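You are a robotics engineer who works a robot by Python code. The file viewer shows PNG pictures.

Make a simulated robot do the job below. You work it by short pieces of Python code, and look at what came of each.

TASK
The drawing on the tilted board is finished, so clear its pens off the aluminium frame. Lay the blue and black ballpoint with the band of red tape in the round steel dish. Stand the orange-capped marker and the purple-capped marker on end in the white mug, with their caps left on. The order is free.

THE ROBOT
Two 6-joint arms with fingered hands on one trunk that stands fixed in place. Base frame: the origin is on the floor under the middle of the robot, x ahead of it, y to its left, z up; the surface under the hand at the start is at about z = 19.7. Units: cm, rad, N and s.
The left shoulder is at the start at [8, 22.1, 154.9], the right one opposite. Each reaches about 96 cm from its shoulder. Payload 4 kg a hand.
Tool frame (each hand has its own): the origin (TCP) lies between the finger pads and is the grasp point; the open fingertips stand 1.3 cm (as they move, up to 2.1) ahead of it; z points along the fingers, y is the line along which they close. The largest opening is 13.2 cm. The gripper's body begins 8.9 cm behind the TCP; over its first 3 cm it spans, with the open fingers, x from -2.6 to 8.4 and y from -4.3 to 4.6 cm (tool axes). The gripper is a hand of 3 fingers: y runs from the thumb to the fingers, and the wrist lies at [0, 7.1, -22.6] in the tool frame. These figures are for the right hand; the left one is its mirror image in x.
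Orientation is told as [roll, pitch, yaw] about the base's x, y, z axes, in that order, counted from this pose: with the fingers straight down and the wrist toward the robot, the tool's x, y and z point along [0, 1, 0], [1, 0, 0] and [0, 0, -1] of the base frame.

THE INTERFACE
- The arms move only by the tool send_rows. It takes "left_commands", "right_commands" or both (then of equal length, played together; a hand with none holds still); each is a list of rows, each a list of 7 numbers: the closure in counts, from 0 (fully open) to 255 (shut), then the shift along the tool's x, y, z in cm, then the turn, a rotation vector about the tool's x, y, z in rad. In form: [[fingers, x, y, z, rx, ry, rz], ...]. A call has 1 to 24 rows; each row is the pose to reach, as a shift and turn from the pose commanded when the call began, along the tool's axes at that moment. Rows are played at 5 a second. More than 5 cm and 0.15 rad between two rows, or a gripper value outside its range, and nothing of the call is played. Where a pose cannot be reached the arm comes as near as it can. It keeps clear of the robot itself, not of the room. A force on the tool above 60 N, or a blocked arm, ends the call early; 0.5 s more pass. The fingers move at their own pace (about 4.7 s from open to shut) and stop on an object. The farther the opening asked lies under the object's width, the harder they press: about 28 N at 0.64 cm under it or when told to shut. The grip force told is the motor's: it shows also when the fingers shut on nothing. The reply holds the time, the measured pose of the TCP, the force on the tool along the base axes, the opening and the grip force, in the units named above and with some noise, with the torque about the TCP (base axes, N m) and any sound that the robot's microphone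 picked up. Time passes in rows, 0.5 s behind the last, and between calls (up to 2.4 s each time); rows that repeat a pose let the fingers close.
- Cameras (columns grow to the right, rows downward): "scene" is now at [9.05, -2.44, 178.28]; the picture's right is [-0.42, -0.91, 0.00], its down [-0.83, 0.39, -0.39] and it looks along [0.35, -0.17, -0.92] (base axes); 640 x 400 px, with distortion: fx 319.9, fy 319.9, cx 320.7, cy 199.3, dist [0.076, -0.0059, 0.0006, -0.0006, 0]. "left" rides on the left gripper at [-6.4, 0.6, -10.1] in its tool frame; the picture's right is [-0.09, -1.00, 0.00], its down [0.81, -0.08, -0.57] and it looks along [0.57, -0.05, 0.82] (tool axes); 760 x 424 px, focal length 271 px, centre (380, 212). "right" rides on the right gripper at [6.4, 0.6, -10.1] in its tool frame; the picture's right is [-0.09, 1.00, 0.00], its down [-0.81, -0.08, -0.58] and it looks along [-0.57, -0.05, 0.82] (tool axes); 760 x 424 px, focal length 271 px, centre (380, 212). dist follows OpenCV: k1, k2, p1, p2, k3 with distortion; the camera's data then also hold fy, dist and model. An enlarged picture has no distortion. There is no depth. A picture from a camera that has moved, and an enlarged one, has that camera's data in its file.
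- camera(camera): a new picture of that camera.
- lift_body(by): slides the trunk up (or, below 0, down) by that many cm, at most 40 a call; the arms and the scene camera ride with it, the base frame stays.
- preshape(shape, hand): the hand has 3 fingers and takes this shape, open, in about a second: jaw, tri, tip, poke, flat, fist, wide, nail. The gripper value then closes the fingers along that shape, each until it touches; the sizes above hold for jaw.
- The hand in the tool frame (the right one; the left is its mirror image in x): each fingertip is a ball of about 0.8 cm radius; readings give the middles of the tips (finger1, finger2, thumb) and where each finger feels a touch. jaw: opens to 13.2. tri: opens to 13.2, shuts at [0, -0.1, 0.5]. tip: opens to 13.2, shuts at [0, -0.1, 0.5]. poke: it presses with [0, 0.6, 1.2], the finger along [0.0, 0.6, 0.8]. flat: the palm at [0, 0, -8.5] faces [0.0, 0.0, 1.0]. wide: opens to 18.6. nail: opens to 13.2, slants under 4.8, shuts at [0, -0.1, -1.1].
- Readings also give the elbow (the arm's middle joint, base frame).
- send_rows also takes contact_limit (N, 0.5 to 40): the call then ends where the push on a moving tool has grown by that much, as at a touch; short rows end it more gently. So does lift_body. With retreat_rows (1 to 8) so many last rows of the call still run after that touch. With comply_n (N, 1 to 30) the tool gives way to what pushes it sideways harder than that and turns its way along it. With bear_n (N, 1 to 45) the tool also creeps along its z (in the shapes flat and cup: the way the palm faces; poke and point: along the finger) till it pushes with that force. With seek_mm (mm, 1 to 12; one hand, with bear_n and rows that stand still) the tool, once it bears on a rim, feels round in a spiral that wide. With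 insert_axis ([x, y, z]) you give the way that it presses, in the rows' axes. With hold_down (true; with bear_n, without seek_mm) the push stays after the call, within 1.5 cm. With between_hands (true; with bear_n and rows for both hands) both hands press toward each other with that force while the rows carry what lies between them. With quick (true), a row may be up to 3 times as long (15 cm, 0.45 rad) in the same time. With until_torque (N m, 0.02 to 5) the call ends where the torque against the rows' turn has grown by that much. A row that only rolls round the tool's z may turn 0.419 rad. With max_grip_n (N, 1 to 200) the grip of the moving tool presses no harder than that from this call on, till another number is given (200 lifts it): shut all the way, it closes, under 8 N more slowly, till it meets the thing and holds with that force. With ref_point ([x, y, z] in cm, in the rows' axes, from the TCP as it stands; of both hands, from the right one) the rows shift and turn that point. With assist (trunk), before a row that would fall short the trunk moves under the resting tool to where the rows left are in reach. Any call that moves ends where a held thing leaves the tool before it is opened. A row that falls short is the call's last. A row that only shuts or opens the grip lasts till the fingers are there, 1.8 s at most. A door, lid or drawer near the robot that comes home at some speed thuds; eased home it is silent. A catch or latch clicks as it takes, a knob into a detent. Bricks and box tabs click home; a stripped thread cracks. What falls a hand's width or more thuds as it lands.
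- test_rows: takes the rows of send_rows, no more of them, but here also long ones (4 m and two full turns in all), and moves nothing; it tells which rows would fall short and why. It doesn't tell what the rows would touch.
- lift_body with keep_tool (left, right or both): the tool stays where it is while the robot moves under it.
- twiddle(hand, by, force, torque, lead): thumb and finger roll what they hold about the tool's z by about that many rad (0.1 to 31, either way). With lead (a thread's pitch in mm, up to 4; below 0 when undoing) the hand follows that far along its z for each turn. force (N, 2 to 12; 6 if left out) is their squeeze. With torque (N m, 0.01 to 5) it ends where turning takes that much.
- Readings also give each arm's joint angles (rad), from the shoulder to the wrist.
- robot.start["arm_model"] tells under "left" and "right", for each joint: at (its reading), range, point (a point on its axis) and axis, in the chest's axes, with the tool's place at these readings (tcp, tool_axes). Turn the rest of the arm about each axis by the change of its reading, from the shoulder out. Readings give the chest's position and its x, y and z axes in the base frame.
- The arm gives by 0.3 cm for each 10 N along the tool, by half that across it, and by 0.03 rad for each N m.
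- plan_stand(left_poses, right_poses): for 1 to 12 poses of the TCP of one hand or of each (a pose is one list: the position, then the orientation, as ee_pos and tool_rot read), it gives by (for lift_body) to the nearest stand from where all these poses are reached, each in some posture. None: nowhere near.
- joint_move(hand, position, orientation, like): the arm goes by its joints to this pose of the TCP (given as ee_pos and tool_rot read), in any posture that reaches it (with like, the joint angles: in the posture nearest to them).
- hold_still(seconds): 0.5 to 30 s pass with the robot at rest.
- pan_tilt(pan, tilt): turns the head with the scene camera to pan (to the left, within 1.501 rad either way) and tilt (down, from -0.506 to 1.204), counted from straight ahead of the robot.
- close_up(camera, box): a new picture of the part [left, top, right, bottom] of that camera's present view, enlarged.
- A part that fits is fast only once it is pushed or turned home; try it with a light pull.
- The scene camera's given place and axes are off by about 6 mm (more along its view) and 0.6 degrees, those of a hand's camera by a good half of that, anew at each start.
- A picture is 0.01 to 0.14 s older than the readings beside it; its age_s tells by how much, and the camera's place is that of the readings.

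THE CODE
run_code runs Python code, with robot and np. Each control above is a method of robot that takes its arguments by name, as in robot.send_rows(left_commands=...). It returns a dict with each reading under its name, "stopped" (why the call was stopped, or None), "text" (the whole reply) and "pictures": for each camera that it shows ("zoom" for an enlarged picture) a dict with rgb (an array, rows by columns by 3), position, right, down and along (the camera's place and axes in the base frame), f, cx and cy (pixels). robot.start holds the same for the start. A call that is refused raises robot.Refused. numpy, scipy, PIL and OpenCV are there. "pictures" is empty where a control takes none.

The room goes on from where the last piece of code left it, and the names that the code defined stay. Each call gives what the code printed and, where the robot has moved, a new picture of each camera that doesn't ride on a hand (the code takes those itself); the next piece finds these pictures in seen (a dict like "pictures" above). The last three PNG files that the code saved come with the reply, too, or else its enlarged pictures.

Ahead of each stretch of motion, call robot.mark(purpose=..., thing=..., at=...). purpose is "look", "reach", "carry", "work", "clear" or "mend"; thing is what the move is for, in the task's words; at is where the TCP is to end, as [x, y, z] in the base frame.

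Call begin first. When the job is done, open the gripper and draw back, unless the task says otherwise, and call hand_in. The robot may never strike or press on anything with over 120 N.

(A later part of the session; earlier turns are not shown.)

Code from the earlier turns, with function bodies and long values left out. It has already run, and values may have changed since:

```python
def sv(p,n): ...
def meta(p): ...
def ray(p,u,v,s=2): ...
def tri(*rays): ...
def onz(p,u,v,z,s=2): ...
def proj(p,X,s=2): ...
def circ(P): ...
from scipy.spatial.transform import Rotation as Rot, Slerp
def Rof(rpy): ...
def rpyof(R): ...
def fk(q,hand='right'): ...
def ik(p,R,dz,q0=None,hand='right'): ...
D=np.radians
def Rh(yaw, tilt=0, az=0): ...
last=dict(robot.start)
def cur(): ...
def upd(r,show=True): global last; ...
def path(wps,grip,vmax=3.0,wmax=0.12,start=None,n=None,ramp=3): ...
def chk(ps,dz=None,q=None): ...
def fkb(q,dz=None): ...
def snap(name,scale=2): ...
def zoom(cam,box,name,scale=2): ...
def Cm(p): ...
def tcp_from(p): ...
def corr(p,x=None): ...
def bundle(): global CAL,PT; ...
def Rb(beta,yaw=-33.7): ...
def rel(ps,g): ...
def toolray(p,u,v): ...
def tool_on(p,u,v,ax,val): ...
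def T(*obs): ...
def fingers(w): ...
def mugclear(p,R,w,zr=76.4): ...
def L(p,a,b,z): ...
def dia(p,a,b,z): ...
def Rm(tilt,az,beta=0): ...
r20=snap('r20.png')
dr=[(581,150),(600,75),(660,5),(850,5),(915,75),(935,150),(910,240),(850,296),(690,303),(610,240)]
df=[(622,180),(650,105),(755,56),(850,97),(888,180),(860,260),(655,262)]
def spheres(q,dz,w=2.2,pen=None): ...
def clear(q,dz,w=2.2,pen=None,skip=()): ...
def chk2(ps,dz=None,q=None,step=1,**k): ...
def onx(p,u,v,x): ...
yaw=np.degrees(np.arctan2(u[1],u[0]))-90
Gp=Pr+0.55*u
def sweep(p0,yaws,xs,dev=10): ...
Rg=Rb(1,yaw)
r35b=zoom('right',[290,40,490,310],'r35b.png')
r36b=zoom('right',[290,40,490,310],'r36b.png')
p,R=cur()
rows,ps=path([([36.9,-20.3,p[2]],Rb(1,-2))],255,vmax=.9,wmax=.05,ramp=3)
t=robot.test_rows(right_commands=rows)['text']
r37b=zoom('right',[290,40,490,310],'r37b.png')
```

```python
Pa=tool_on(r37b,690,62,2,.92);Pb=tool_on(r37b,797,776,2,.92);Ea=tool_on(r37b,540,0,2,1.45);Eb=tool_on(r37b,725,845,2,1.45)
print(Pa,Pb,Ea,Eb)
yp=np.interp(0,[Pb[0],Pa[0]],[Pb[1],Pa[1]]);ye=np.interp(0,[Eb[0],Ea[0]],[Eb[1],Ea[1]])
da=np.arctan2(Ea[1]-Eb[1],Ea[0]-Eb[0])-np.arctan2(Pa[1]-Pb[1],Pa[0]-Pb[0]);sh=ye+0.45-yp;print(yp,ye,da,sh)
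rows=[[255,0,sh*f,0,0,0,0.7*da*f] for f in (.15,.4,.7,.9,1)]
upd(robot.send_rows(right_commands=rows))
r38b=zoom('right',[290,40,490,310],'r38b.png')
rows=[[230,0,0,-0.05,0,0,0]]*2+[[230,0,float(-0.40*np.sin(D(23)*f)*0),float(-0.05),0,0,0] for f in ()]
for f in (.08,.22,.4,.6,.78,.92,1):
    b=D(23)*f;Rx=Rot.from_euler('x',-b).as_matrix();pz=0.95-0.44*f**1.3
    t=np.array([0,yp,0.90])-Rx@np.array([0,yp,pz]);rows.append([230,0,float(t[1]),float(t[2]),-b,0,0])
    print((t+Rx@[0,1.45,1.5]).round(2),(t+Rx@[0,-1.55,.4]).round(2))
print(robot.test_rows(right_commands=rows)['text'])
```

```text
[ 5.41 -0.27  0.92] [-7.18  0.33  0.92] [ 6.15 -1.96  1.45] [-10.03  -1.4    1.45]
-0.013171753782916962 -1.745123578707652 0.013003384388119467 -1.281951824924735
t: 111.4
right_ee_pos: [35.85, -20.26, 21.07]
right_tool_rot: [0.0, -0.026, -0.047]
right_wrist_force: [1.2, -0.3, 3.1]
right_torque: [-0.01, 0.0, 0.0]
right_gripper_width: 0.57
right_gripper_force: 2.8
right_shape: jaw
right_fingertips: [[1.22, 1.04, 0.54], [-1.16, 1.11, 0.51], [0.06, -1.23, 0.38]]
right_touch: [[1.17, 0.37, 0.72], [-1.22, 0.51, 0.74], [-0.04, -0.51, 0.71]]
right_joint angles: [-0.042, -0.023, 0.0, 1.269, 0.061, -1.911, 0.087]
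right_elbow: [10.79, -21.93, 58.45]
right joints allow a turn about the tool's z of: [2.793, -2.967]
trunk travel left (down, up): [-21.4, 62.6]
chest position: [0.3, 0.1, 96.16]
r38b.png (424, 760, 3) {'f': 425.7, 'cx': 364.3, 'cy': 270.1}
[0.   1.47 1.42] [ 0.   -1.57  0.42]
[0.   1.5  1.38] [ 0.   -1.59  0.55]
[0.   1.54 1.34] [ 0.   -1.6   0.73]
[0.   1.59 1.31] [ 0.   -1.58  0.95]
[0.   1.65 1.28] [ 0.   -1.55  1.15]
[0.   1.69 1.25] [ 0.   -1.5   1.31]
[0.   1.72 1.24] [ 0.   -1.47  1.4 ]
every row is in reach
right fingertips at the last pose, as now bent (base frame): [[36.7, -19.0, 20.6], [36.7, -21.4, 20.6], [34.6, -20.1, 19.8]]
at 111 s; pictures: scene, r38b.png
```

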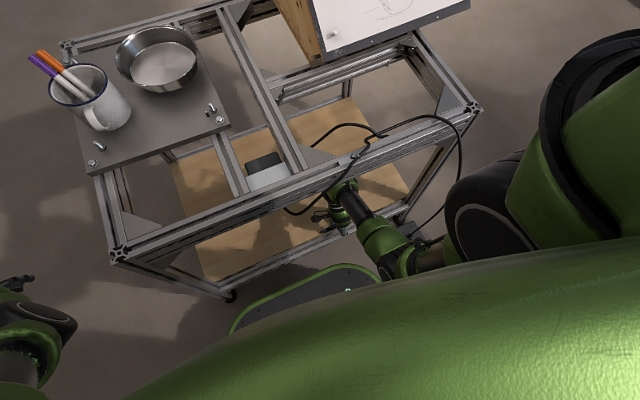

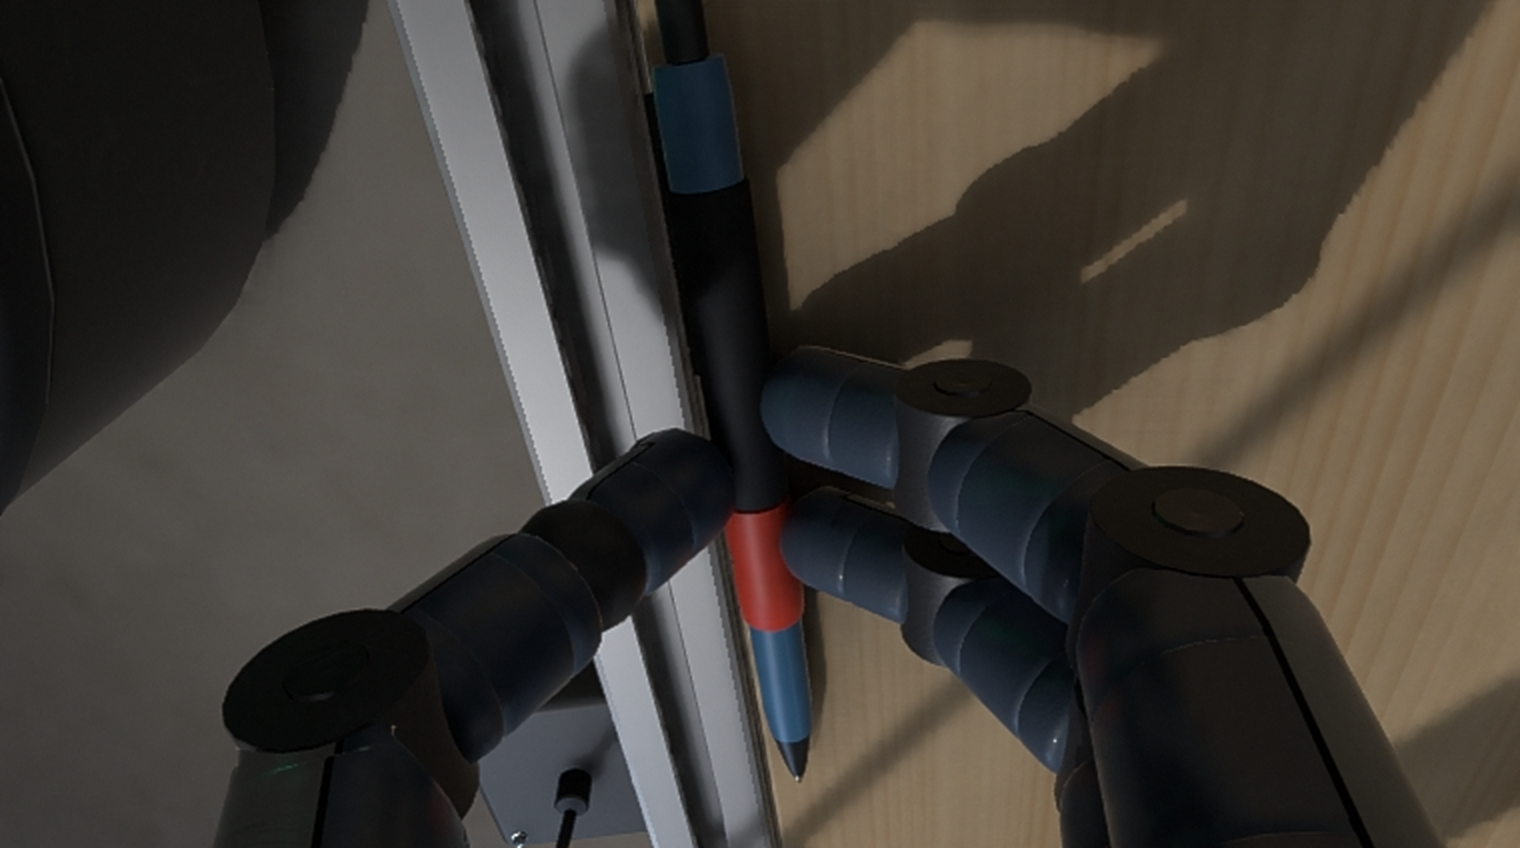

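```python
rows=[[230,0,0,-0.12,0,0,0]]*2
for f in (.08,.22,.4,.6,.78,.92,1):
    b=D(21)*f;Rx=Rot.from_euler('x',-b).as_matrix();pz=1.02-0.44*f**1.3
    t=np.array([0,yp,0.90])-Rx@np.array([0,yp,pz]);rows.append([230,0,float(t[1]),float(t[2]),-b,0,0])
upd(robot.send_rows(right_commands=rows))
r39b=zoom('right',[290,15,490,310],'r39b.png');print(tcp_from(r39b)[0])
```

```text
t: 113.5
right_ee_pos: [35.56, -20.08, 20.73]
right_tool_rot: [-0.002, -0.384, -0.045]
right_wrist_force: [-0.1, -0.4, 0.7]
right_torque: [-0.01, 0.01, -0.03]
right_gripper_width: 1.29
right_gripper_force: 0.1
right_shape: jaw
right_fingertips: [[1.21, 1.46, 0.58], [-1.21, 1.38, 0.56], [0.03, -1.63, 0.38]]
right_joint angles: [-0.08, -0.251, 0.0, 1.497, 0.038, -1.557, 0.12]
right_elbow: [2.17, -22.31, 58.89]
right joints allow a turn about the tool's z of: [2.793, -3.142]
trunk travel left (down, up): [-21.4, 62.6]
chest position: [0.29, 0.09, 96.16]
r39b.png (424, 760, 3) {'f': 389.6, 'cx': 365.6, 'cy': 283.1}
[ 35.53 -19.97  20.63]
at 113 s; pictures: scene, r39b.png
```

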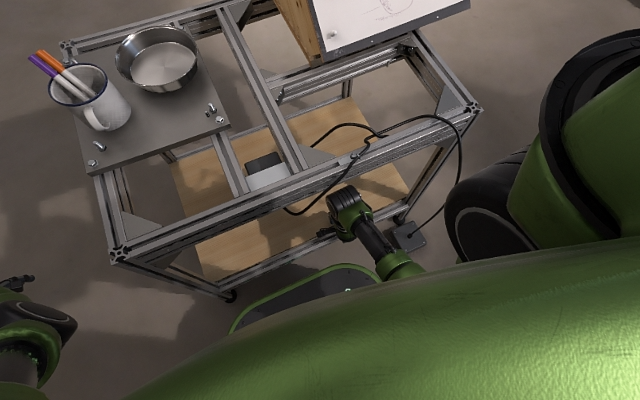

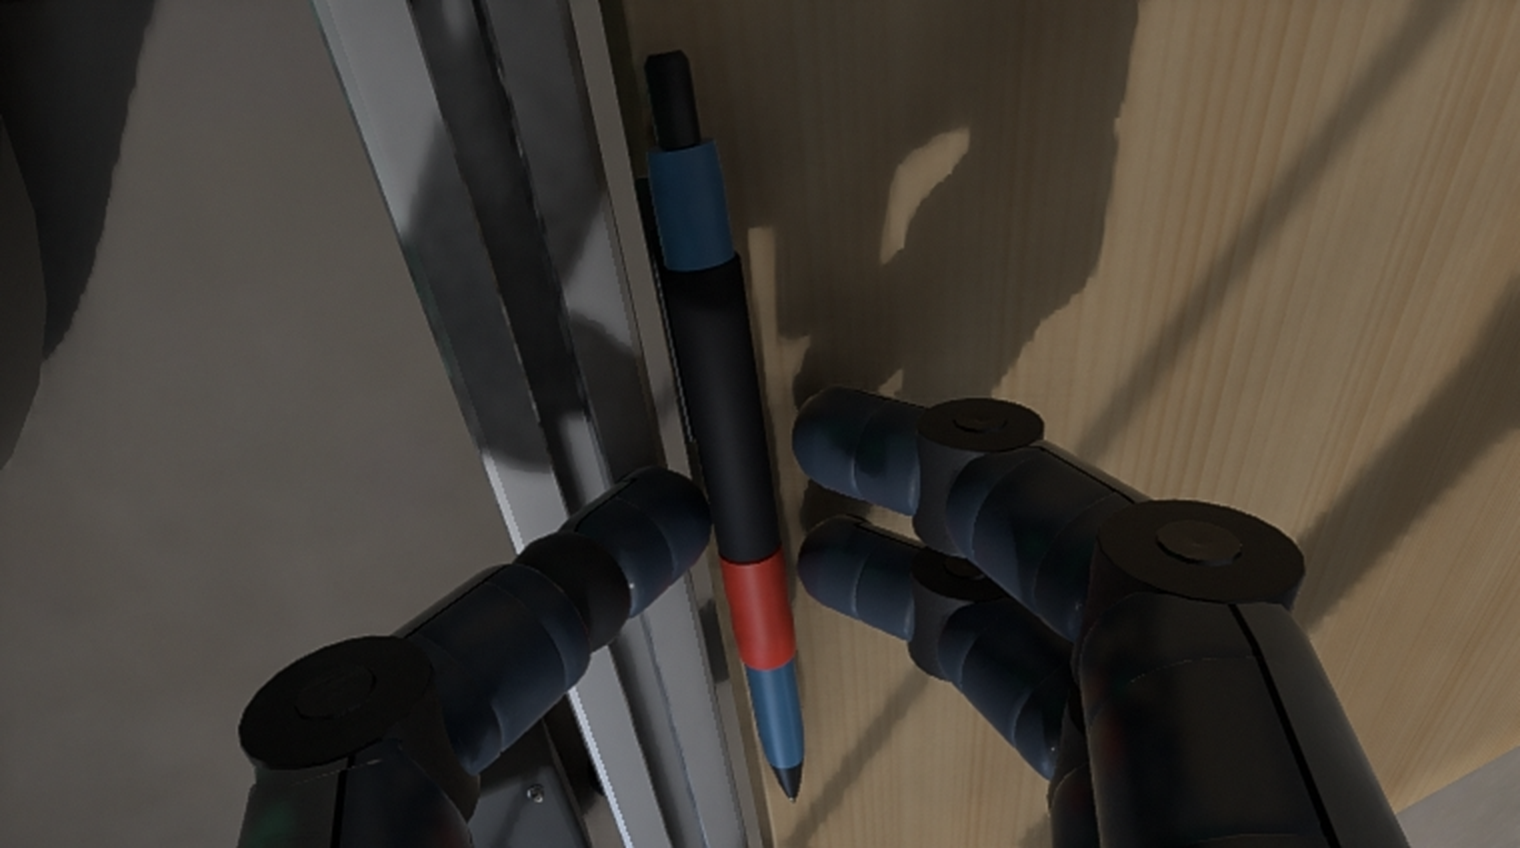

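```python
L0=L(r35b,(725,51),(790,777),.96)[0];print(L0,L(r38b,(689,62),(799,779),.88)[0])
zz=np.interp(L0,[L(r39b,(682,146),(794,801),z)[0] for z in (0,1)],[0,1]);print(zz,L(r39b,(682,146),(794,801),zz))
dzz=float(np.clip(zz-0.5,-.2,.12))
upd(robot.send_rows(right_commands=[[230,0,-0.08,dzz,0,0,-0.015],[255,0,-0.08,dzz,0,0,-0.025],[255,0,-0.08,dzz,0,0,-0.025]],max_grip_n=4))
r40b=zoom('right',[290,15,490,310],'r40b.png');print(tcp_from(r40b)[0])
```

```text
12.73 12.66
0.6206896551724143 (12.73, array([ 5.27, -0.45,  0.62]), array([-7.44,  0.3 ,  0.62]))
t: 114.6
right_ee_pos: [35.52, -20.12, 20.68]
right_tool_rot: [-0.007, -0.393, -0.018]
right_wrist_force: [0.0, -0.6, 1.9]
right_torque: [0.03, 0.01, -0.02]
right_gripper_width: 0.57
right_gripper_force: 3.5
right_shape: jaw
right_fingertips: [[1.16, 1.15, 0.61], [-1.22, 1.15, 0.56], [0.01, -1.12, 0.37]]
right_touch: [[1.34, 0.83, 1.2], [-1.12, 0.5, 0.46], [0.03, -0.56, 0.61]]
right_joint angles: [-0.082, -0.257, 0.0, 1.499, 0.024, -1.545, 0.096]
right_elbow: [2.44, -22.27, 58.59]
right joints allow a turn about the tool's z of: [2.793, -3.142]
trunk travel left (down, up): [-21.4, 62.6]
chest position: [0.27, 0.1, 96.16]
r40b.png (424, 760, 3) {'f': 389.6, 'cx': 365.6, 'cy': 283.1}
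[ 35.4  -20.07  20.62]
at 115 s; pictures: scene, r40b.png
```

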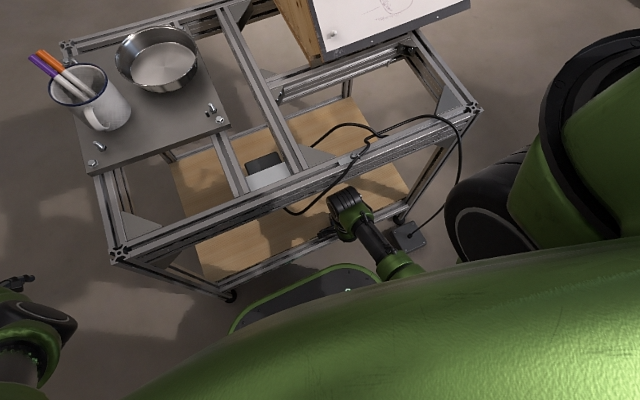

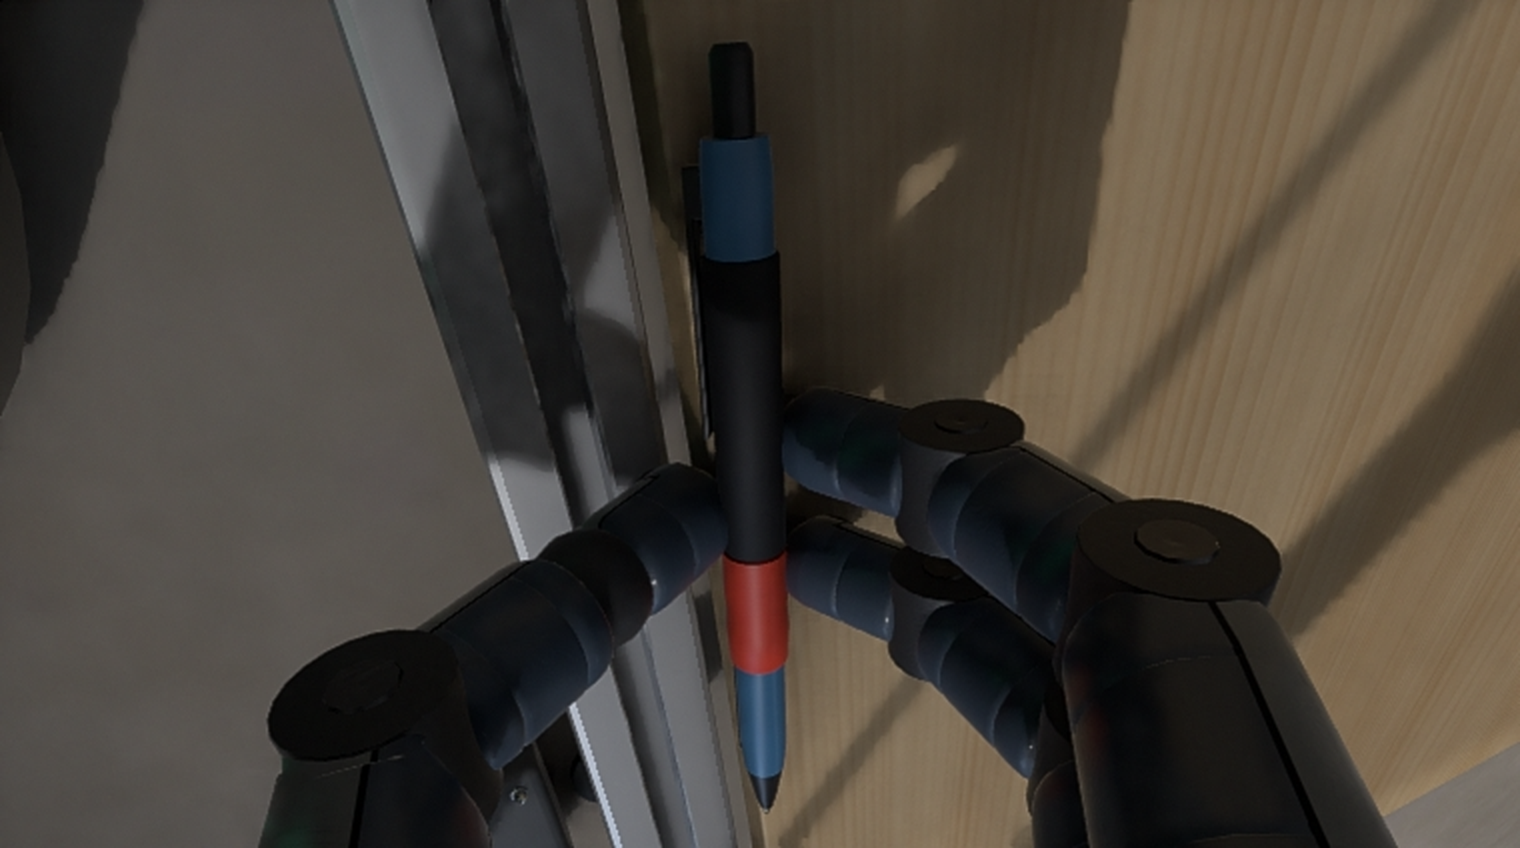

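```python
robot.mark(purpose='carry',thing='blue and black ballpoint with the band of red tape',at=[67,5.5,70.5])
p,R=cur()
rows=[[255,*map(float,R.T@np.array(v)),0,0,0] for v in ([0,0,.15],[0,0,.45],[0.1,0,.9],[0.2,0,1.3],[0.25,0,1.5])]
upd(robot.send_rows(right_commands=rows))
r41b=zoom('right',[290,15,490,310],'r41b.png');print(tcp_from(r41b)[0])
```

```text
t: 116.1
right_ee_pos: [35.7, -20.03, 22.12]
right_tool_rot: [-0.008, -0.394, -0.015]
right_wrist_force: [0.8, 0.3, 0.5]
right_torque: [0.01, -0.03, -0.01]
right_gripper_width: 0.63
right_gripper_force: 4.1
right_shape: jaw
right_fingertips: [[1.18, 1.12, 0.47], [-1.22, 1.15, 0.56], [0.01, -1.12, 0.37]]
right_touch: [[1.1, 0.45, 0.5], [-1.09, 0.47, 0.57], [0.04, -0.52, 0.5]]
right_joint angles: [-0.086, -0.265, 0.0, 1.553, 0.024, -1.592, 0.103]
right_elbow: [2.01, -22.63, 58.9]
right joints allow a turn about the tool's z of: [2.793, -3.142]
trunk travel left (down, up): [-21.4, 62.6]
chest position: [0.29, 0.08, 96.16]
r41b.png (424, 760, 3) {'f': 389.6, 'cx': 365.6, 'cy': 283.1}
[ 35.8  -19.93  22.1 ]
at 116 s; pictures: scene, r41b.png
```

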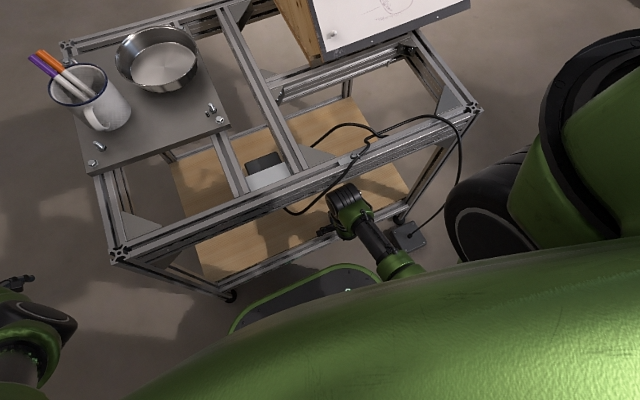

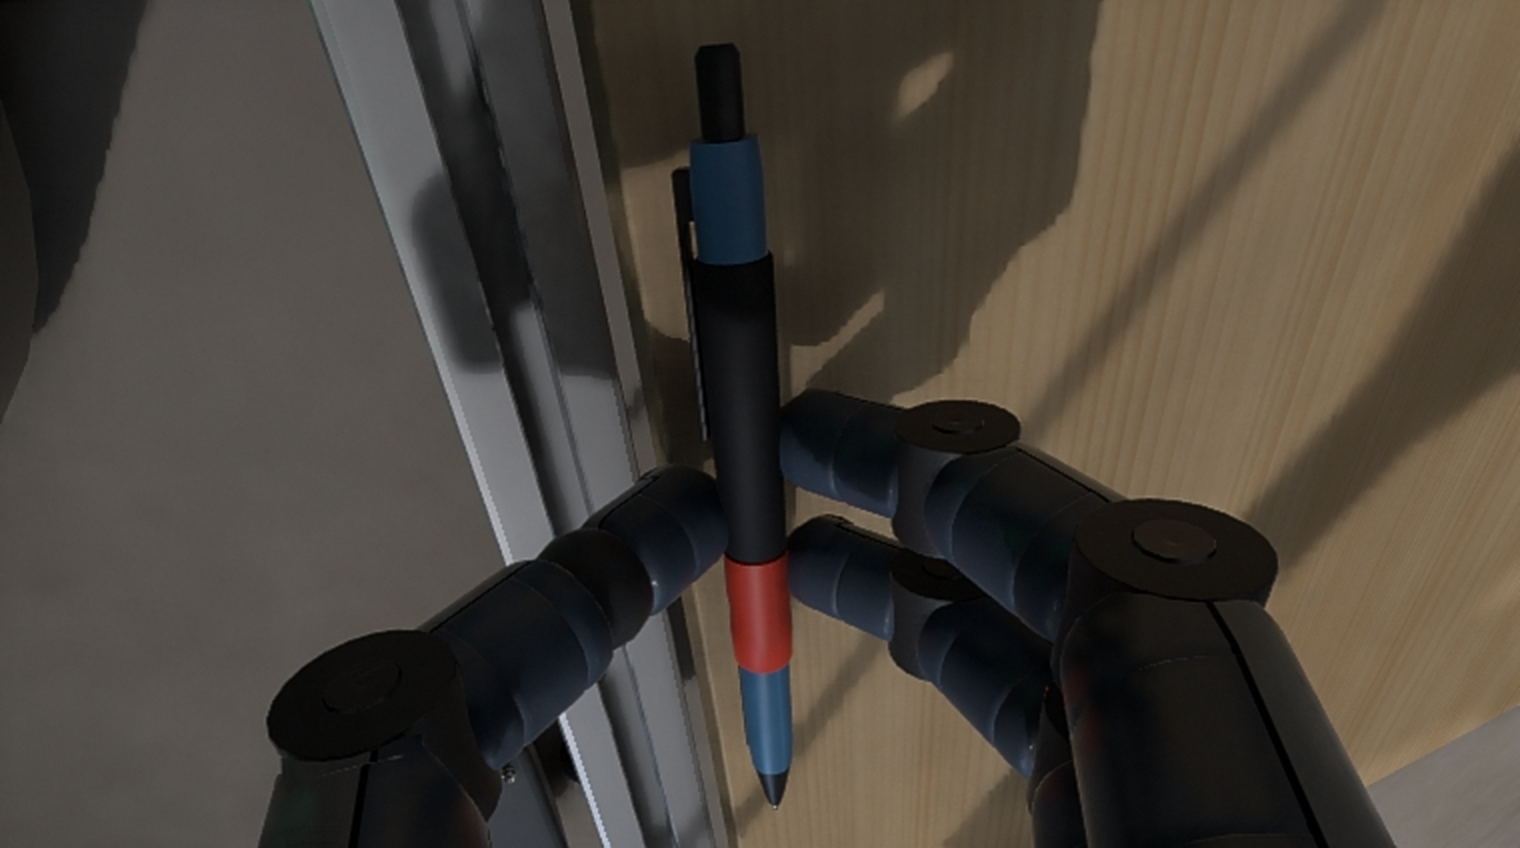

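```python
p,R=cur()
rows,ps=path([([34,-20.8,27],Rb(24,-3)),([29.5,-21.8,30.3],Rb(27,-7)),([24,-22.3,32.3],Rb(28,-10))],255,vmax=1.3,wmax=.05,ramp=5)
print(len(rows));q=chk2(ps,step=2,skip=('shelf',),w=.7,pen=(-7.6,6.4))
print([clear(q,dz,w=.7,pen=(-7.6,6.4)) for dz in np.arange(-58,-27,5)])
t=robot.test_rows(right_commands=rows)['text'];print(t)
if 'every row' in t: upd(robot.send_rows(right_commands=rows))
r42b=zoom('right',[290,15,490,310],'r42b.png');print(tcp_from(r42b)[0])
```

```text
17
[ 35.67 -20.06  22.38] [-0.09 -0.27  0.    1.56  0.03 -1.59  0.1 ] 0.0 (3.5, 'finger', 'base')
[ 35.44 -20.23  23.64] [-0.08 -0.29  0.    1.62  0.03 -1.62  0.11] 0.0 (3.6, 'finger', 'base')
[ 34.66 -20.57  25.82] [-0.07 -0.33  0.    1.72  0.03 -1.67  0.11] 0.0 (3.6, 'finger', 'base')
[ 33.22 -21.04  27.91] [-0.06 -0.4   0.    1.82  0.03 -1.69  0.12] 0.0 (3.6, 'finger', 'base')
[ 31.16 -21.52  29.41] [-0.05 -0.48  0.    1.91  0.04 -1.68  0.14] 0.0 (3.8, 'finger', 'base')
[ 28.88 -21.88  30.6 ] [-0.04 -0.56  0.    1.99  0.04 -1.65  0.17] 0.0 (3.8, 'finger', 'base')
[ 26.49 -22.14  31.59] [-0.04 -0.63  0.    2.05  0.04 -1.63  0.19] 0.0 (3.5, 'finger', 'base')
[ 24.76 -22.26  32.12] [-0.04 -0.68  0.    2.09  0.04 -1.61  0.21] 0.0 (3.5, 'finger', 'base')
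[ 24.  -22.3  32.3] [-0.05 -0.7   0.    2.1   0.05 -1.6   0.22] 0.0 (3.5, 'finger', 'base')
[(4.2, 'finger', 'base'), (5.8, 'wrist', 'cable near2'), (5.5, 'wrist', 'cable near2'), (5.7, 'wrist', 'cable near2'), (5.4, 'finger', 'cable near2'), (3.5, 'finger', 'cable near2'), (3.2, 'finger', 'cable near2')]
every row is in reach
right fingertips at the last pose, as now bent (base frame): [[25.5, -21.4, 32.4], [25.1, -23.7, 32.4], [23.2, -22.2, 31.4]]
t: 119.9
right_ee_pos: [24.05, -22.3, 32.17]
right_tool_rot: [-0.002, -0.484, -0.178]
right_wrist_force: [-0.5, 0.7, 0.1]
right_torque: [0.05, -0.02, 0.0]
right_gripper_width: 0.62
right_gripper_force: 3.7
right_shape: jaw
right_fingertips: [[1.18, 1.12, 0.47], [-1.22, 1.15, 0.56], [0.01, -1.12, 0.37]]
right_touch: [[1.2, 0.47, 0.51], [-1.07, 0.51, 0.38], [0.04, -0.57, 0.38]]
right_joint angles: [-0.038, -0.7, 0.0, 2.103, 0.045, -1.611, 0.215]
right_elbow: [-13.21, -22.7, 64.91]
right joints allow a turn about the tool's z of: [0.349, -3.316]
trunk travel left (down, up): [-21.4, 62.6]
chest position: [0.13, 0.01, 96.04]
r42b.png (424, 760, 3) {'f': 389.6, 'cx': 365.6, 'cy': 283.1}
[ 24.04 -22.39  32.19]
at 120 s; pictures: scene, r42b.png
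```

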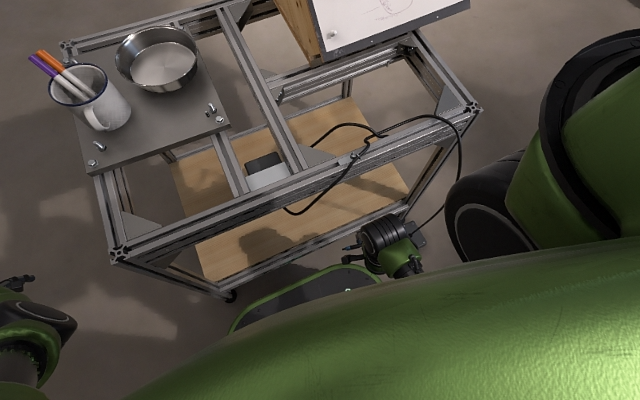

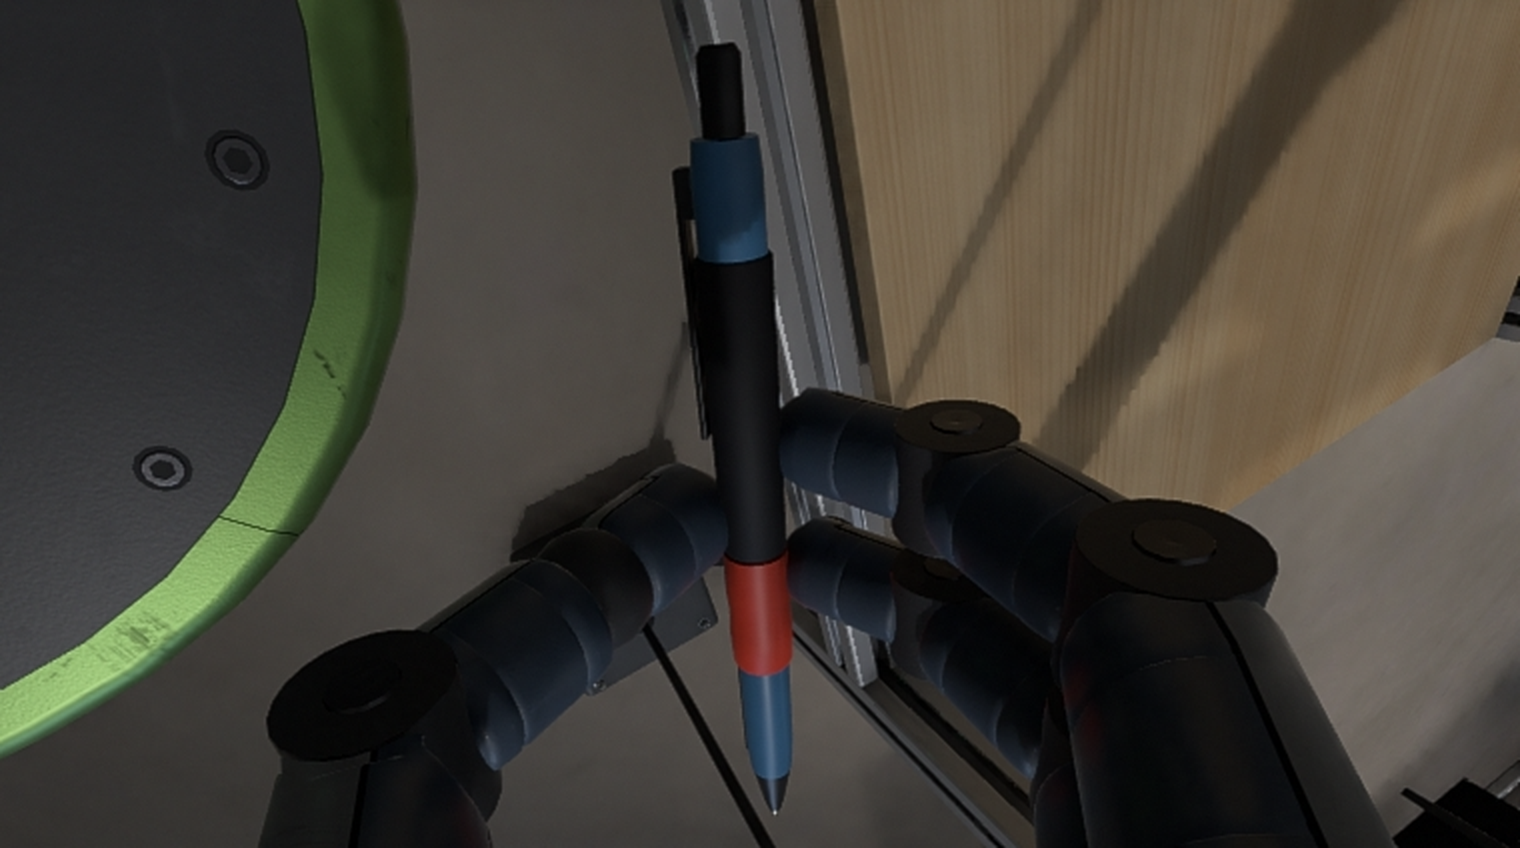

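```python
upd(robot.lift_body(by=31))
r43b=zoom('right',[290,15,490,310],'r43b.png')
DISH=np.array([66.9,5.55]);Rd=Rb(0,-95);Pd=np.r_[DISH,76]+0.6*Rd[:,0]
rows,ps=path([([25,-22,71],Rb(28,-14)),([32,-18.5,76],Rb(25,-32)),([50,-6.5,78],Rb(10,-70)),([62,2,77.5],Rb(2,-90)),(Pd,Rd)],255,vmax=1.9,wmax=.07,ramp=5)
print(len(rows));q=chk2(ps,step=3,w=.7,pen=(-7.6,6.4));chk2([(Pd-[0,0,6],Rd)],q=q)
print(robot.test_rows(right_commands=rows[1::2])['text'])
```

```text
t: 124.1
right_ee_pos: [24.14, -22.22, 63.05]
right_tool_rot: [-0.002, -0.484, -0.178]
right_wrist_force: [0.2, -0.3, -0.5]
right_torque: [0.01, 0.02, 0.0]
right_gripper_width: 0.58
right_gripper_force: 3.8
right_shape: jaw
right_fingertips: [[1.18, 1.12, 0.47], [-1.22, 1.15, 0.56], [-0.09, -1.33, 0.48]]
right_touch: [[1.2, 0.53, 0.52], [-1.12, 0.55, 0.32], [0.06, -0.6, 0.54]]
right_joint angles: [-0.042, -0.7, 0.0, 2.1, 0.047, -1.609, 0.218]
right_elbow: [-12.87, -22.95, 95.77]
trunk travel left (down, up): [-52.4, 31.6]
chest position: [0.22, 0.14, 127.1]
r43b.png (424, 760, 3) {'f': 389.6, 'cx': 365.6, 'cy': 283.1}
37
[ 24.14 -22.22  63.42] [-0.06 -0.7   0.    2.11  0.05 -1.62  0.23] 0.0 (3.1, 'finger', 'cable near2')
[ 24.31 -22.18  66.76] [-0.06 -0.72  0.    2.21  0.05 -1.7   0.26] 0.0 (2.9, 'finger', 'cable near2')
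[ 25.56 -21.78  72.1 ] [-0.11 -0.69  0.    2.36  0.08 -1.87  0.41] 0.0 (3.0, 'pen', 'cable near2')
[ 29.67 -19.75  75.16] [-0.22 -0.53  0.    2.37  0.16 -2.01  0.73] 0.54 (3.6, 'finger', 'clip')
[ 34.04 -17.32  76.42] [-0.28 -0.38  0.    2.29  0.24 -2.01  1.03] 2.21 (3.6, 'finger', 'clip')
[ 38.65 -14.38  77.19] [-0.31 -0.2   0.    2.16  0.34 -2.01  1.29] 2.86 (4.0, 'pen', 'clip')
[ 43.22 -11.24  77.7 ] [-0.3  -0.02  0.    2.01  0.45 -2.01  1.5 ] 2.2 (6.0, 'pen', 'clip')
[47.77 -8.05 77.97] [-0.29  0.16  0.    1.84  0.54 -2.01  1.67] 0.09 (6.6, 'pen', 'plate')
[52.34 -4.86 77.98] [-0.29  0.28  0.    1.67  0.59 -1.88  1.79] 0.0 (5.6, 'finger', 'plate')
[56.85 -1.6  77.83] [-0.3   0.4   0.    1.48  0.61 -1.73  1.89] 0.0 (5.4, 'finger', 'plate')
[61.4   1.6  77.55] [-0.32  0.52  0.    1.27  0.62 -1.57  1.95] 0.0 (5.1, 'finger', 'plate')
[65.68  4.37 76.63] [-0.33  0.66  0.    1.    0.64 -1.4   1.94] 0.0 (3.8, 'finger', 'mug')
[67.5  5.5 76. ] [-0.34  0.74  0.    0.84  0.65 -1.31  1.91] 0.0 (3.1, 'finger', 'mug')
[67.5  5.5 70. ] [-0.34  0.82  0.    0.52  0.71 -1.12  1.75] 0.0 (-1.0, 'finger', 'plate')
right hand would fall short: row 5, 6, 7, 8, 9, 10, 11, 12, 13, 14 (row 5: joint 5 at its end (1 is at the shoulder); short by 0.9 cm and 0.017 rad; another posture of the arm reaches the last pose; with assist the robot looks for a place from which the rows are in reach)
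right fingertips at the last pose, as now bent (base frame): [[68.2, 4.0, 75.8], [65.8, 4.2, 75.8], [67.2, 6.5, 75.8]]
at 124 s; pictures: scene, r43b.png
```

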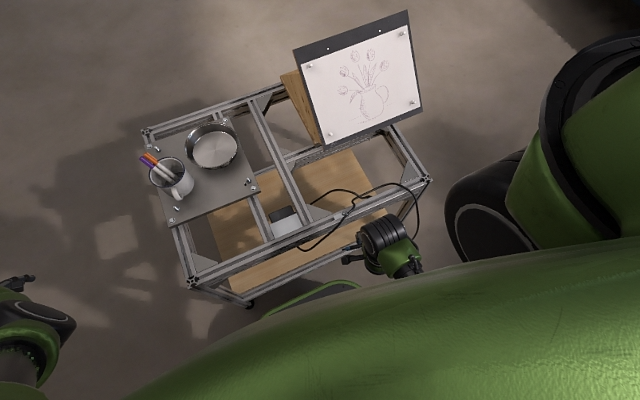

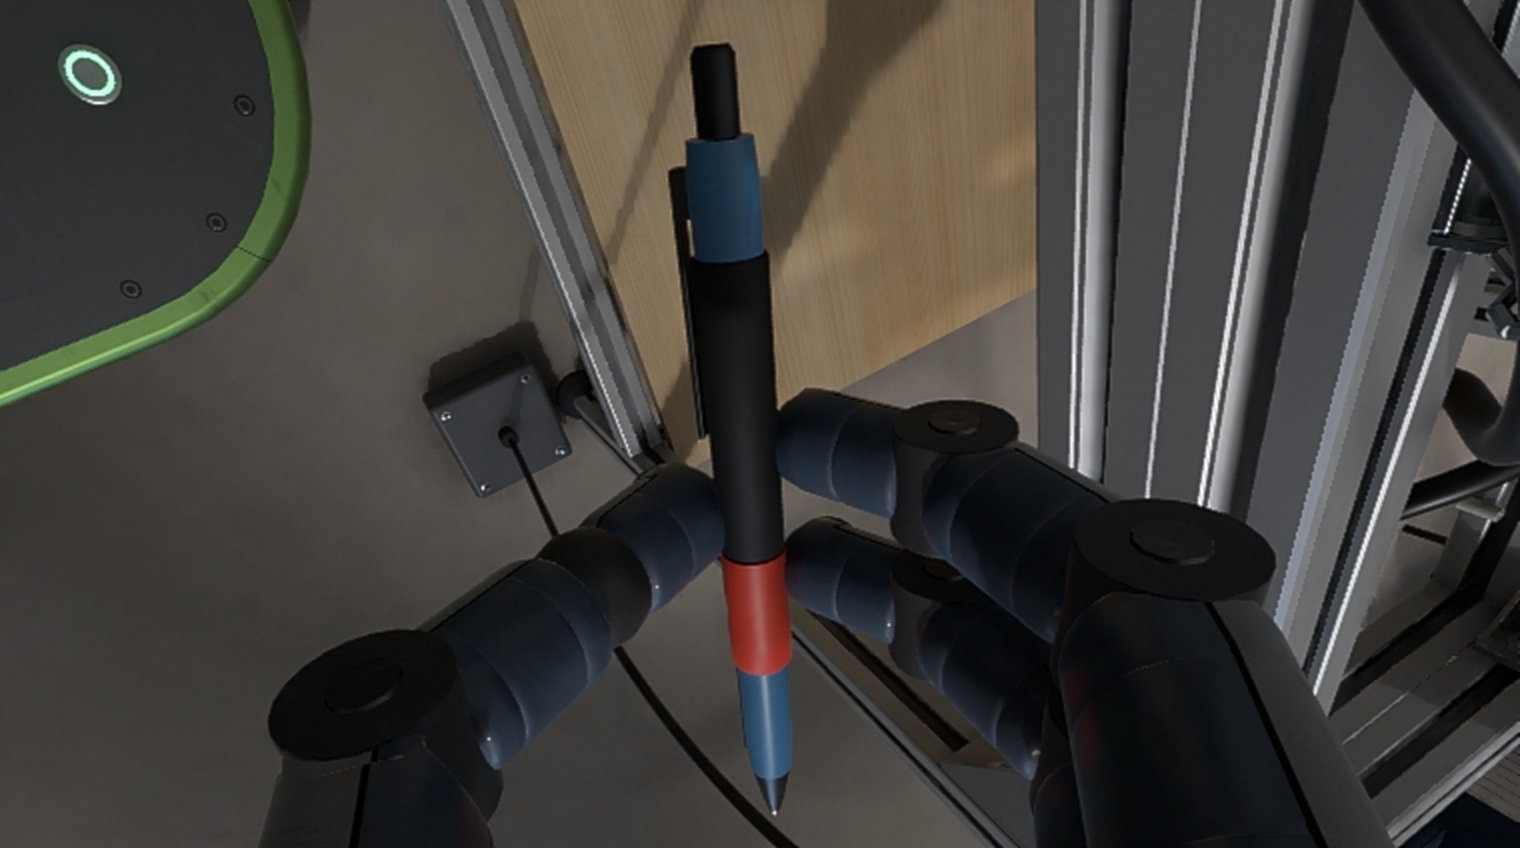

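```python
rows1,ps1=path([([25,-22,71],Rb(30,-15)),([32,-18.5,75.5],Rb(32,-38)),([46,-9,77],Rb(22,-72))],255,vmax=1.8,wmax=.07,ramp=5)
rows2,ps2=path([([57,-1,77.3],Rb(10,-86)),(Pd,Rd)],255,vmax=1.9,wmax=.07,ramp=5,start=ps1[-1])
print(len(rows1),len(rows2));q=chk2(ps1+ps2,step=3,w=.7,pen=(-7.6,6.4))
if len(rows1)>24: rows1,ps1=path([([25,-22,71],Rb(30,-15)),([32,-18.5,75.5],Rb(32,-38)),([46,-9,77],Rb(22,-72))],255,vmax=1.8,wmax=.07,ramp=5,n=24)
t=robot.test_rows(right_commands=rel((ps1+ps2)[1::2],255))['text'];print(t)
if 'every row' in t:
    r=upd(robot.send_rows(right_commands=rows1),False);print(r['stopped'],r['right_gripper_width'],r.get('right_touch'))
    if not r['stopped']:
        rows2,ps2=path([([57,-1,77.3],Rb(10,-86)),(Pd,Rd)],255,vmax=1.9,wmax=.07,ramp=5)
        upd(robot.send_rows(right_commands=rows2))
    r44=snap('r44.png');print(tcp_from(r44)[0])
```

```text
25 18
[ 24.14 -22.22  63.39] [-0.06 -0.7   0.    2.11  0.05 -1.61  0.24] 0.0 (3.1, 'finger', 'cable near2')
[ 24.28 -22.19  66.48] [-0.07 -0.72  0.    2.21  0.05 -1.68  0.27] 0.0 (2.9, 'finger', 'cable near2')
[ 25.21 -21.93  71.5 ] [-0.13 -0.73  0.    2.35  0.07 -1.78  0.42] 0.0 (2.9, 'pen', 'cable near2')
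[ 28.61 -20.3   74.29] [-0.29 -0.61  0.    2.38  0.1  -1.87  0.79] 0.0 (3.3, 'pen', 'clip')
[ 32.29 -18.34  75.56] [-0.36 -0.45  0.    2.33  0.13 -1.95  1.09] 0.0 (3.6, 'finger', 'clip')
[ 36.24 -15.93  76.27] [-0.38 -0.27  0.    2.23  0.19 -2.    1.33] 0.0 (5.1, 'finger', 'clip')
[ 40.48 -13.06  76.76] [-0.38 -0.1   0.    2.1   0.26 -2.01  1.54] 0.01 (5.7, 'pen', 'clip')
[ 44.36 -10.24  76.98] [-0.38  0.04  0.    1.96  0.32 -1.97  1.7 ] 0.0 (7.1, 'finger', 'board1')
[46. -9. 77.] [-0.38  0.1   0.    1.89  0.34 -1.95  1.77] 0.0 (6.8, 'pen', 'plate')
[47.76 -7.63 77.12] [-0.38  0.15  0.    1.83  0.37 -1.92  1.81] 0.0 (6.1, 'finger', 'plate')
[51.93 -4.52 77.27] [-0.36  0.27  0.    1.67  0.44 -1.83  1.89] 0.0 (4.7, 'finger', 'plate')
[56.51 -1.33 77.3 ] [-0.35  0.4   0.    1.48  0.5  -1.71  1.96] 0.0 (4.7, 'finger', 'plate')
[61.18  1.71 77.04] [-0.35  0.53  0.    1.26  0.56 -1.56  1.97] 0.0 (4.5, 'finger', 'plate')
[65.59  4.39 76.36] [-0.34  0.67  0.    0.99  0.62 -1.4   1.94] 0.0 (3.7, 'finger', 'mug')
[67.5  5.5 76. ] [-0.34  0.74  0.    0.84  0.65 -1.31  1.91] 0.0 (3.1, 'finger', 'mug')
every row is in reach
right fingertips at the last pose, as now bent (base frame): [[68.5, 4.2, 75.7], [66.1, 4.4, 75.7], [67.5, 6.7, 75.7]]
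None 0.58 [[1.2, 0.57, 0.44], [-1.13, 0.46, 0.44], [0.02, -0.53, 0.53]]
t: 134.1
right_ee_pos: [67.49, 5.19, 75.89]
right_tool_rot: [0.001, -0.006, -1.66]
right_wrist_force: [-1.1, -0.1, -0.5]
right_torque: [-0.01, 0.01, 0.0]
right_gripper_width: 0.57
right_gripper_force: 3.9
right_shape: jaw
right_fingertips: [[1.2, 1.15, 0.58], [-1.22, 1.15, 0.56], [0.06, -1.16, 0.44]]
right_touch: [[1.2, 0.47, 0.59], [-1.16, 0.49, 0.44], [0.04, -0.51, 0.49]]
right_joint angles: [-0.332, 0.723, 0.0, 0.88, 0.644, -1.326, 1.92]
right_elbow: [33.91, -13.02, 101.46]
right joints allow a turn about the tool's z of: [0.873, -0.524]
trunk travel left (down, up): [-52.4, 31.6]
chest position: [0.36, 0.06, 127.07]
[67.47  5.16 76.01]
at 134 s; pictures: scene, r44.png
```

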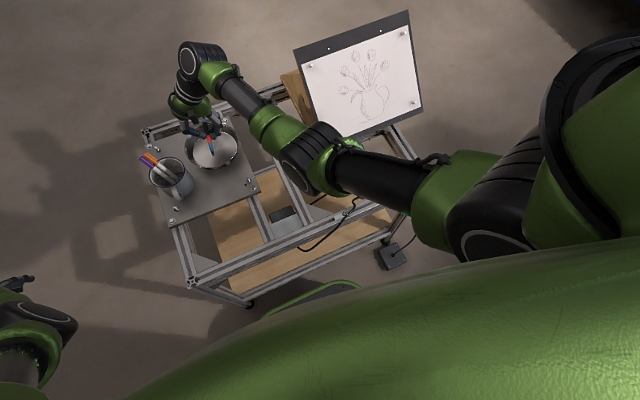

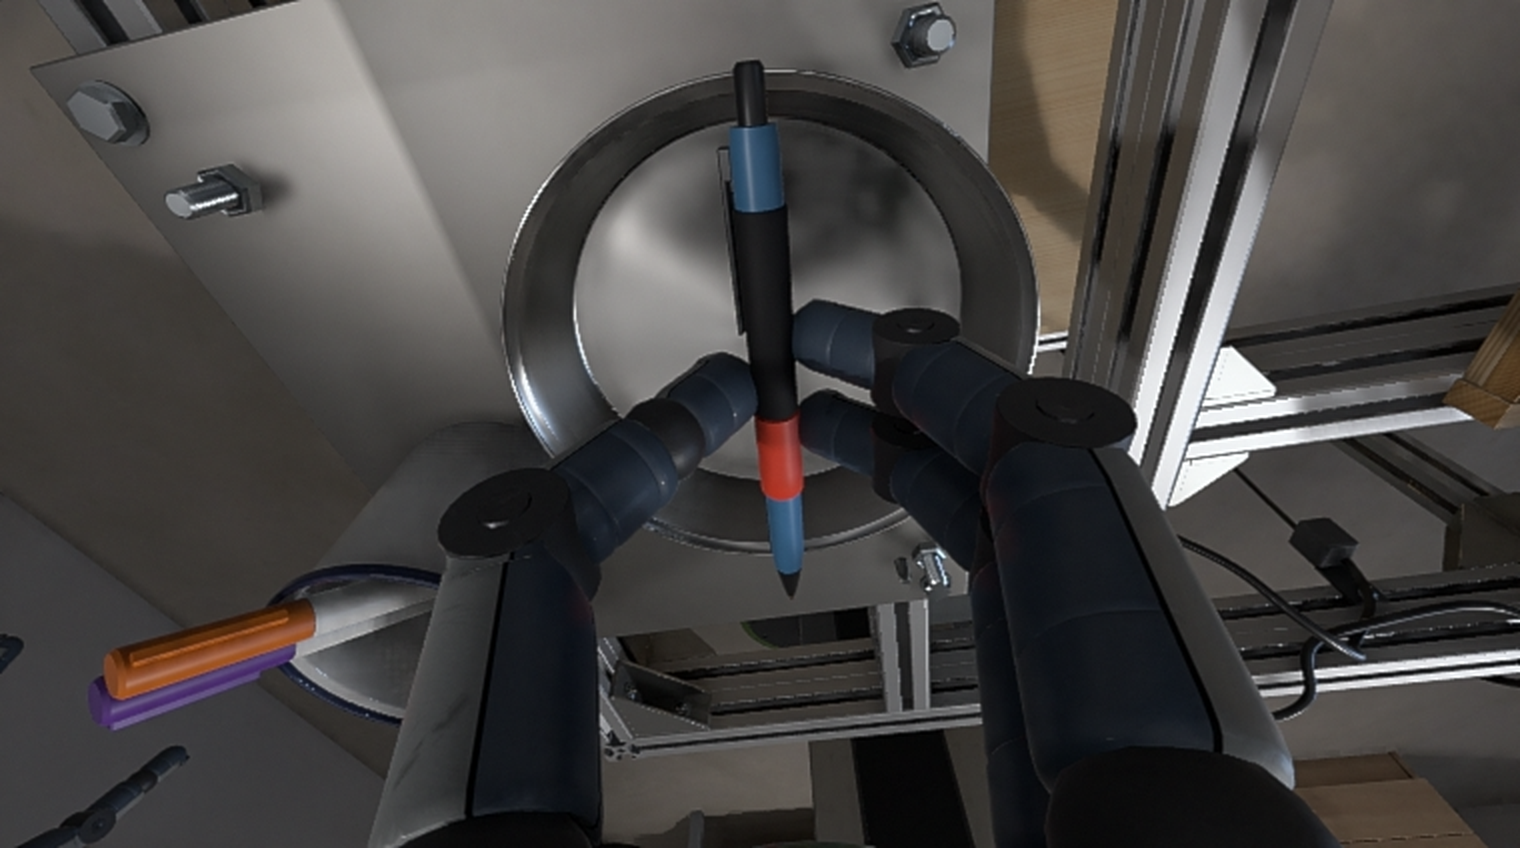

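```python
c44=corr(r44)
rim44=[(502,320),(530,210),(620,112),(780,69),(920,103),(1010,205),(1039,320),(900,521),(770,553),(660,533),(535,437)]
fl44=[(574,310),(600,210),(680,137),(790,117),(880,147),(945,220),(962,290),(840,470),(720,476),(605,400)]
for z in (71,71.5,72,72.5): print('rim',z,circ([onz(c44,*q,z) for q in rim44]),circ([onz(corr(r20),*q,z) for q in dr]))
for z in (68,68.5,69): print('floor',z,circ([onz(c44,*q,z) for q in fl44]),circ([onz(corr(r20),*q,z) for q in df]))
print(L(r44,(749,62),(792,600),.48))
```

```text
rim 71 (array([65.17,  5.61]), np.float64(8.37), np.float64(0.06)) (array([67.31,  5.51]), np.float64(8.05), np.float64(0.07))
rim 71.5 (array([65.46,  5.56]), np.float64(8.1), np.float64(0.05)) (array([66.98,  5.52]), np.float64(7.87), np.float64(0.07))
rim 72 (array([65.74,  5.52]), np.float64(7.83), np.float64(0.05)) (array([66.65,  5.53]), np.float64(7.7), np.float64(0.07))
rim 72.5 (array([66.03,  5.48]), np.float64(7.55), np.float64(0.05)) (array([66.32,  5.53]), np.float64(7.52), np.float64(0.06))
floor 68 (array([65.16,  5.57]), np.float64(7.08), np.float64(0.04)) (array([67.34,  5.59]), np.float64(6.71), np.float64(0.04))
floor 68.5 (array([65.4 ,  5.54]), np.float64(6.88), np.float64(0.04)) (array([67.05,  5.6 ]), np.float64(6.58), np.float64(0.04))
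floor 69 (array([65.64,  5.51]), np.float64(6.69), np.float64(0.04)) (array([66.76,  5.61]), np.float64(6.45), np.float64(0.03))
(14.09, array([6.26, 0.07, 0.48]), array([-7.83, -0.1 ,  0.48]))
at 134 s; pictures: none, as the robot has not moved
```

```python
p,R=cur();a=.5*(p+tcp_from(r44)[0]);sh=np.r_[np.array([66.95,5.45])-a[:2],0];print(sh)
robot.mark(purpose='carry',thing='blue and black ballpoint with the band of red tape',at=[66.95,5.45,72])
zs=[.3,.8,1.3,1.8,2.3,2.7,3.0]+list(np.arange(3.15,5.6,.15))
rows=[[255,*map(float,R.T@(sh*min(1,z/1.3)+[0,0,-z])),0,0,0] for z in zs][:24]
upd(robot.send_rows(right_commands=rows,contact_limit=1.5))
r45=snap('r45.png');zl=zoom('scene',[165,100,265,190],'zl.png');print(tcp_from(r45)[0])
```

```text
[-0.53  0.28  0.  ]
t: 137.1
right_ee_pos: [67.08, 5.56, 72.51]
right_tool_rot: [0.001, -0.006, -1.66]
right_wrist_force: [-1.5, -0.4, 0.0]
right_torque: [-0.01, -0.04, 0.03]
right_gripper_width: 0.59
right_gripper_force: 4.3
right_shape: jaw
right_fingertips: [[1.22, 1.09, 0.45], [-1.24, 1.17, 0.49], [0.06, -1.16, 0.44]]
right_touch: [[1.1, 0.55, 0.39], [-1.25, 0.5, 0.5], [0.02, -0.54, 0.37]]
right_joint angles: [-0.34, 0.726, 0.0, 0.773, 0.66, -1.239, 1.861]
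right_elbow: [33.94, -12.42, 101.59]
right joints allow a turn about the tool's z of: [0.873, -0.349]
trunk travel left (down, up): [-52.3, 31.7]
chest position: [0.35, 0.06, 127.07]
stopped in row 13 (right hand): the force on the tool changed by as much as was asked; the commanded pose now lies on the row's line, as far along as the tool got
zl.png (397, 640, 3) {'f': 1422.5, 'cx': 782.6, 'cy': 437.6}
[66.98  5.53 72.55]
at 137 s; pictures: scene, r45.png, zl.png
```

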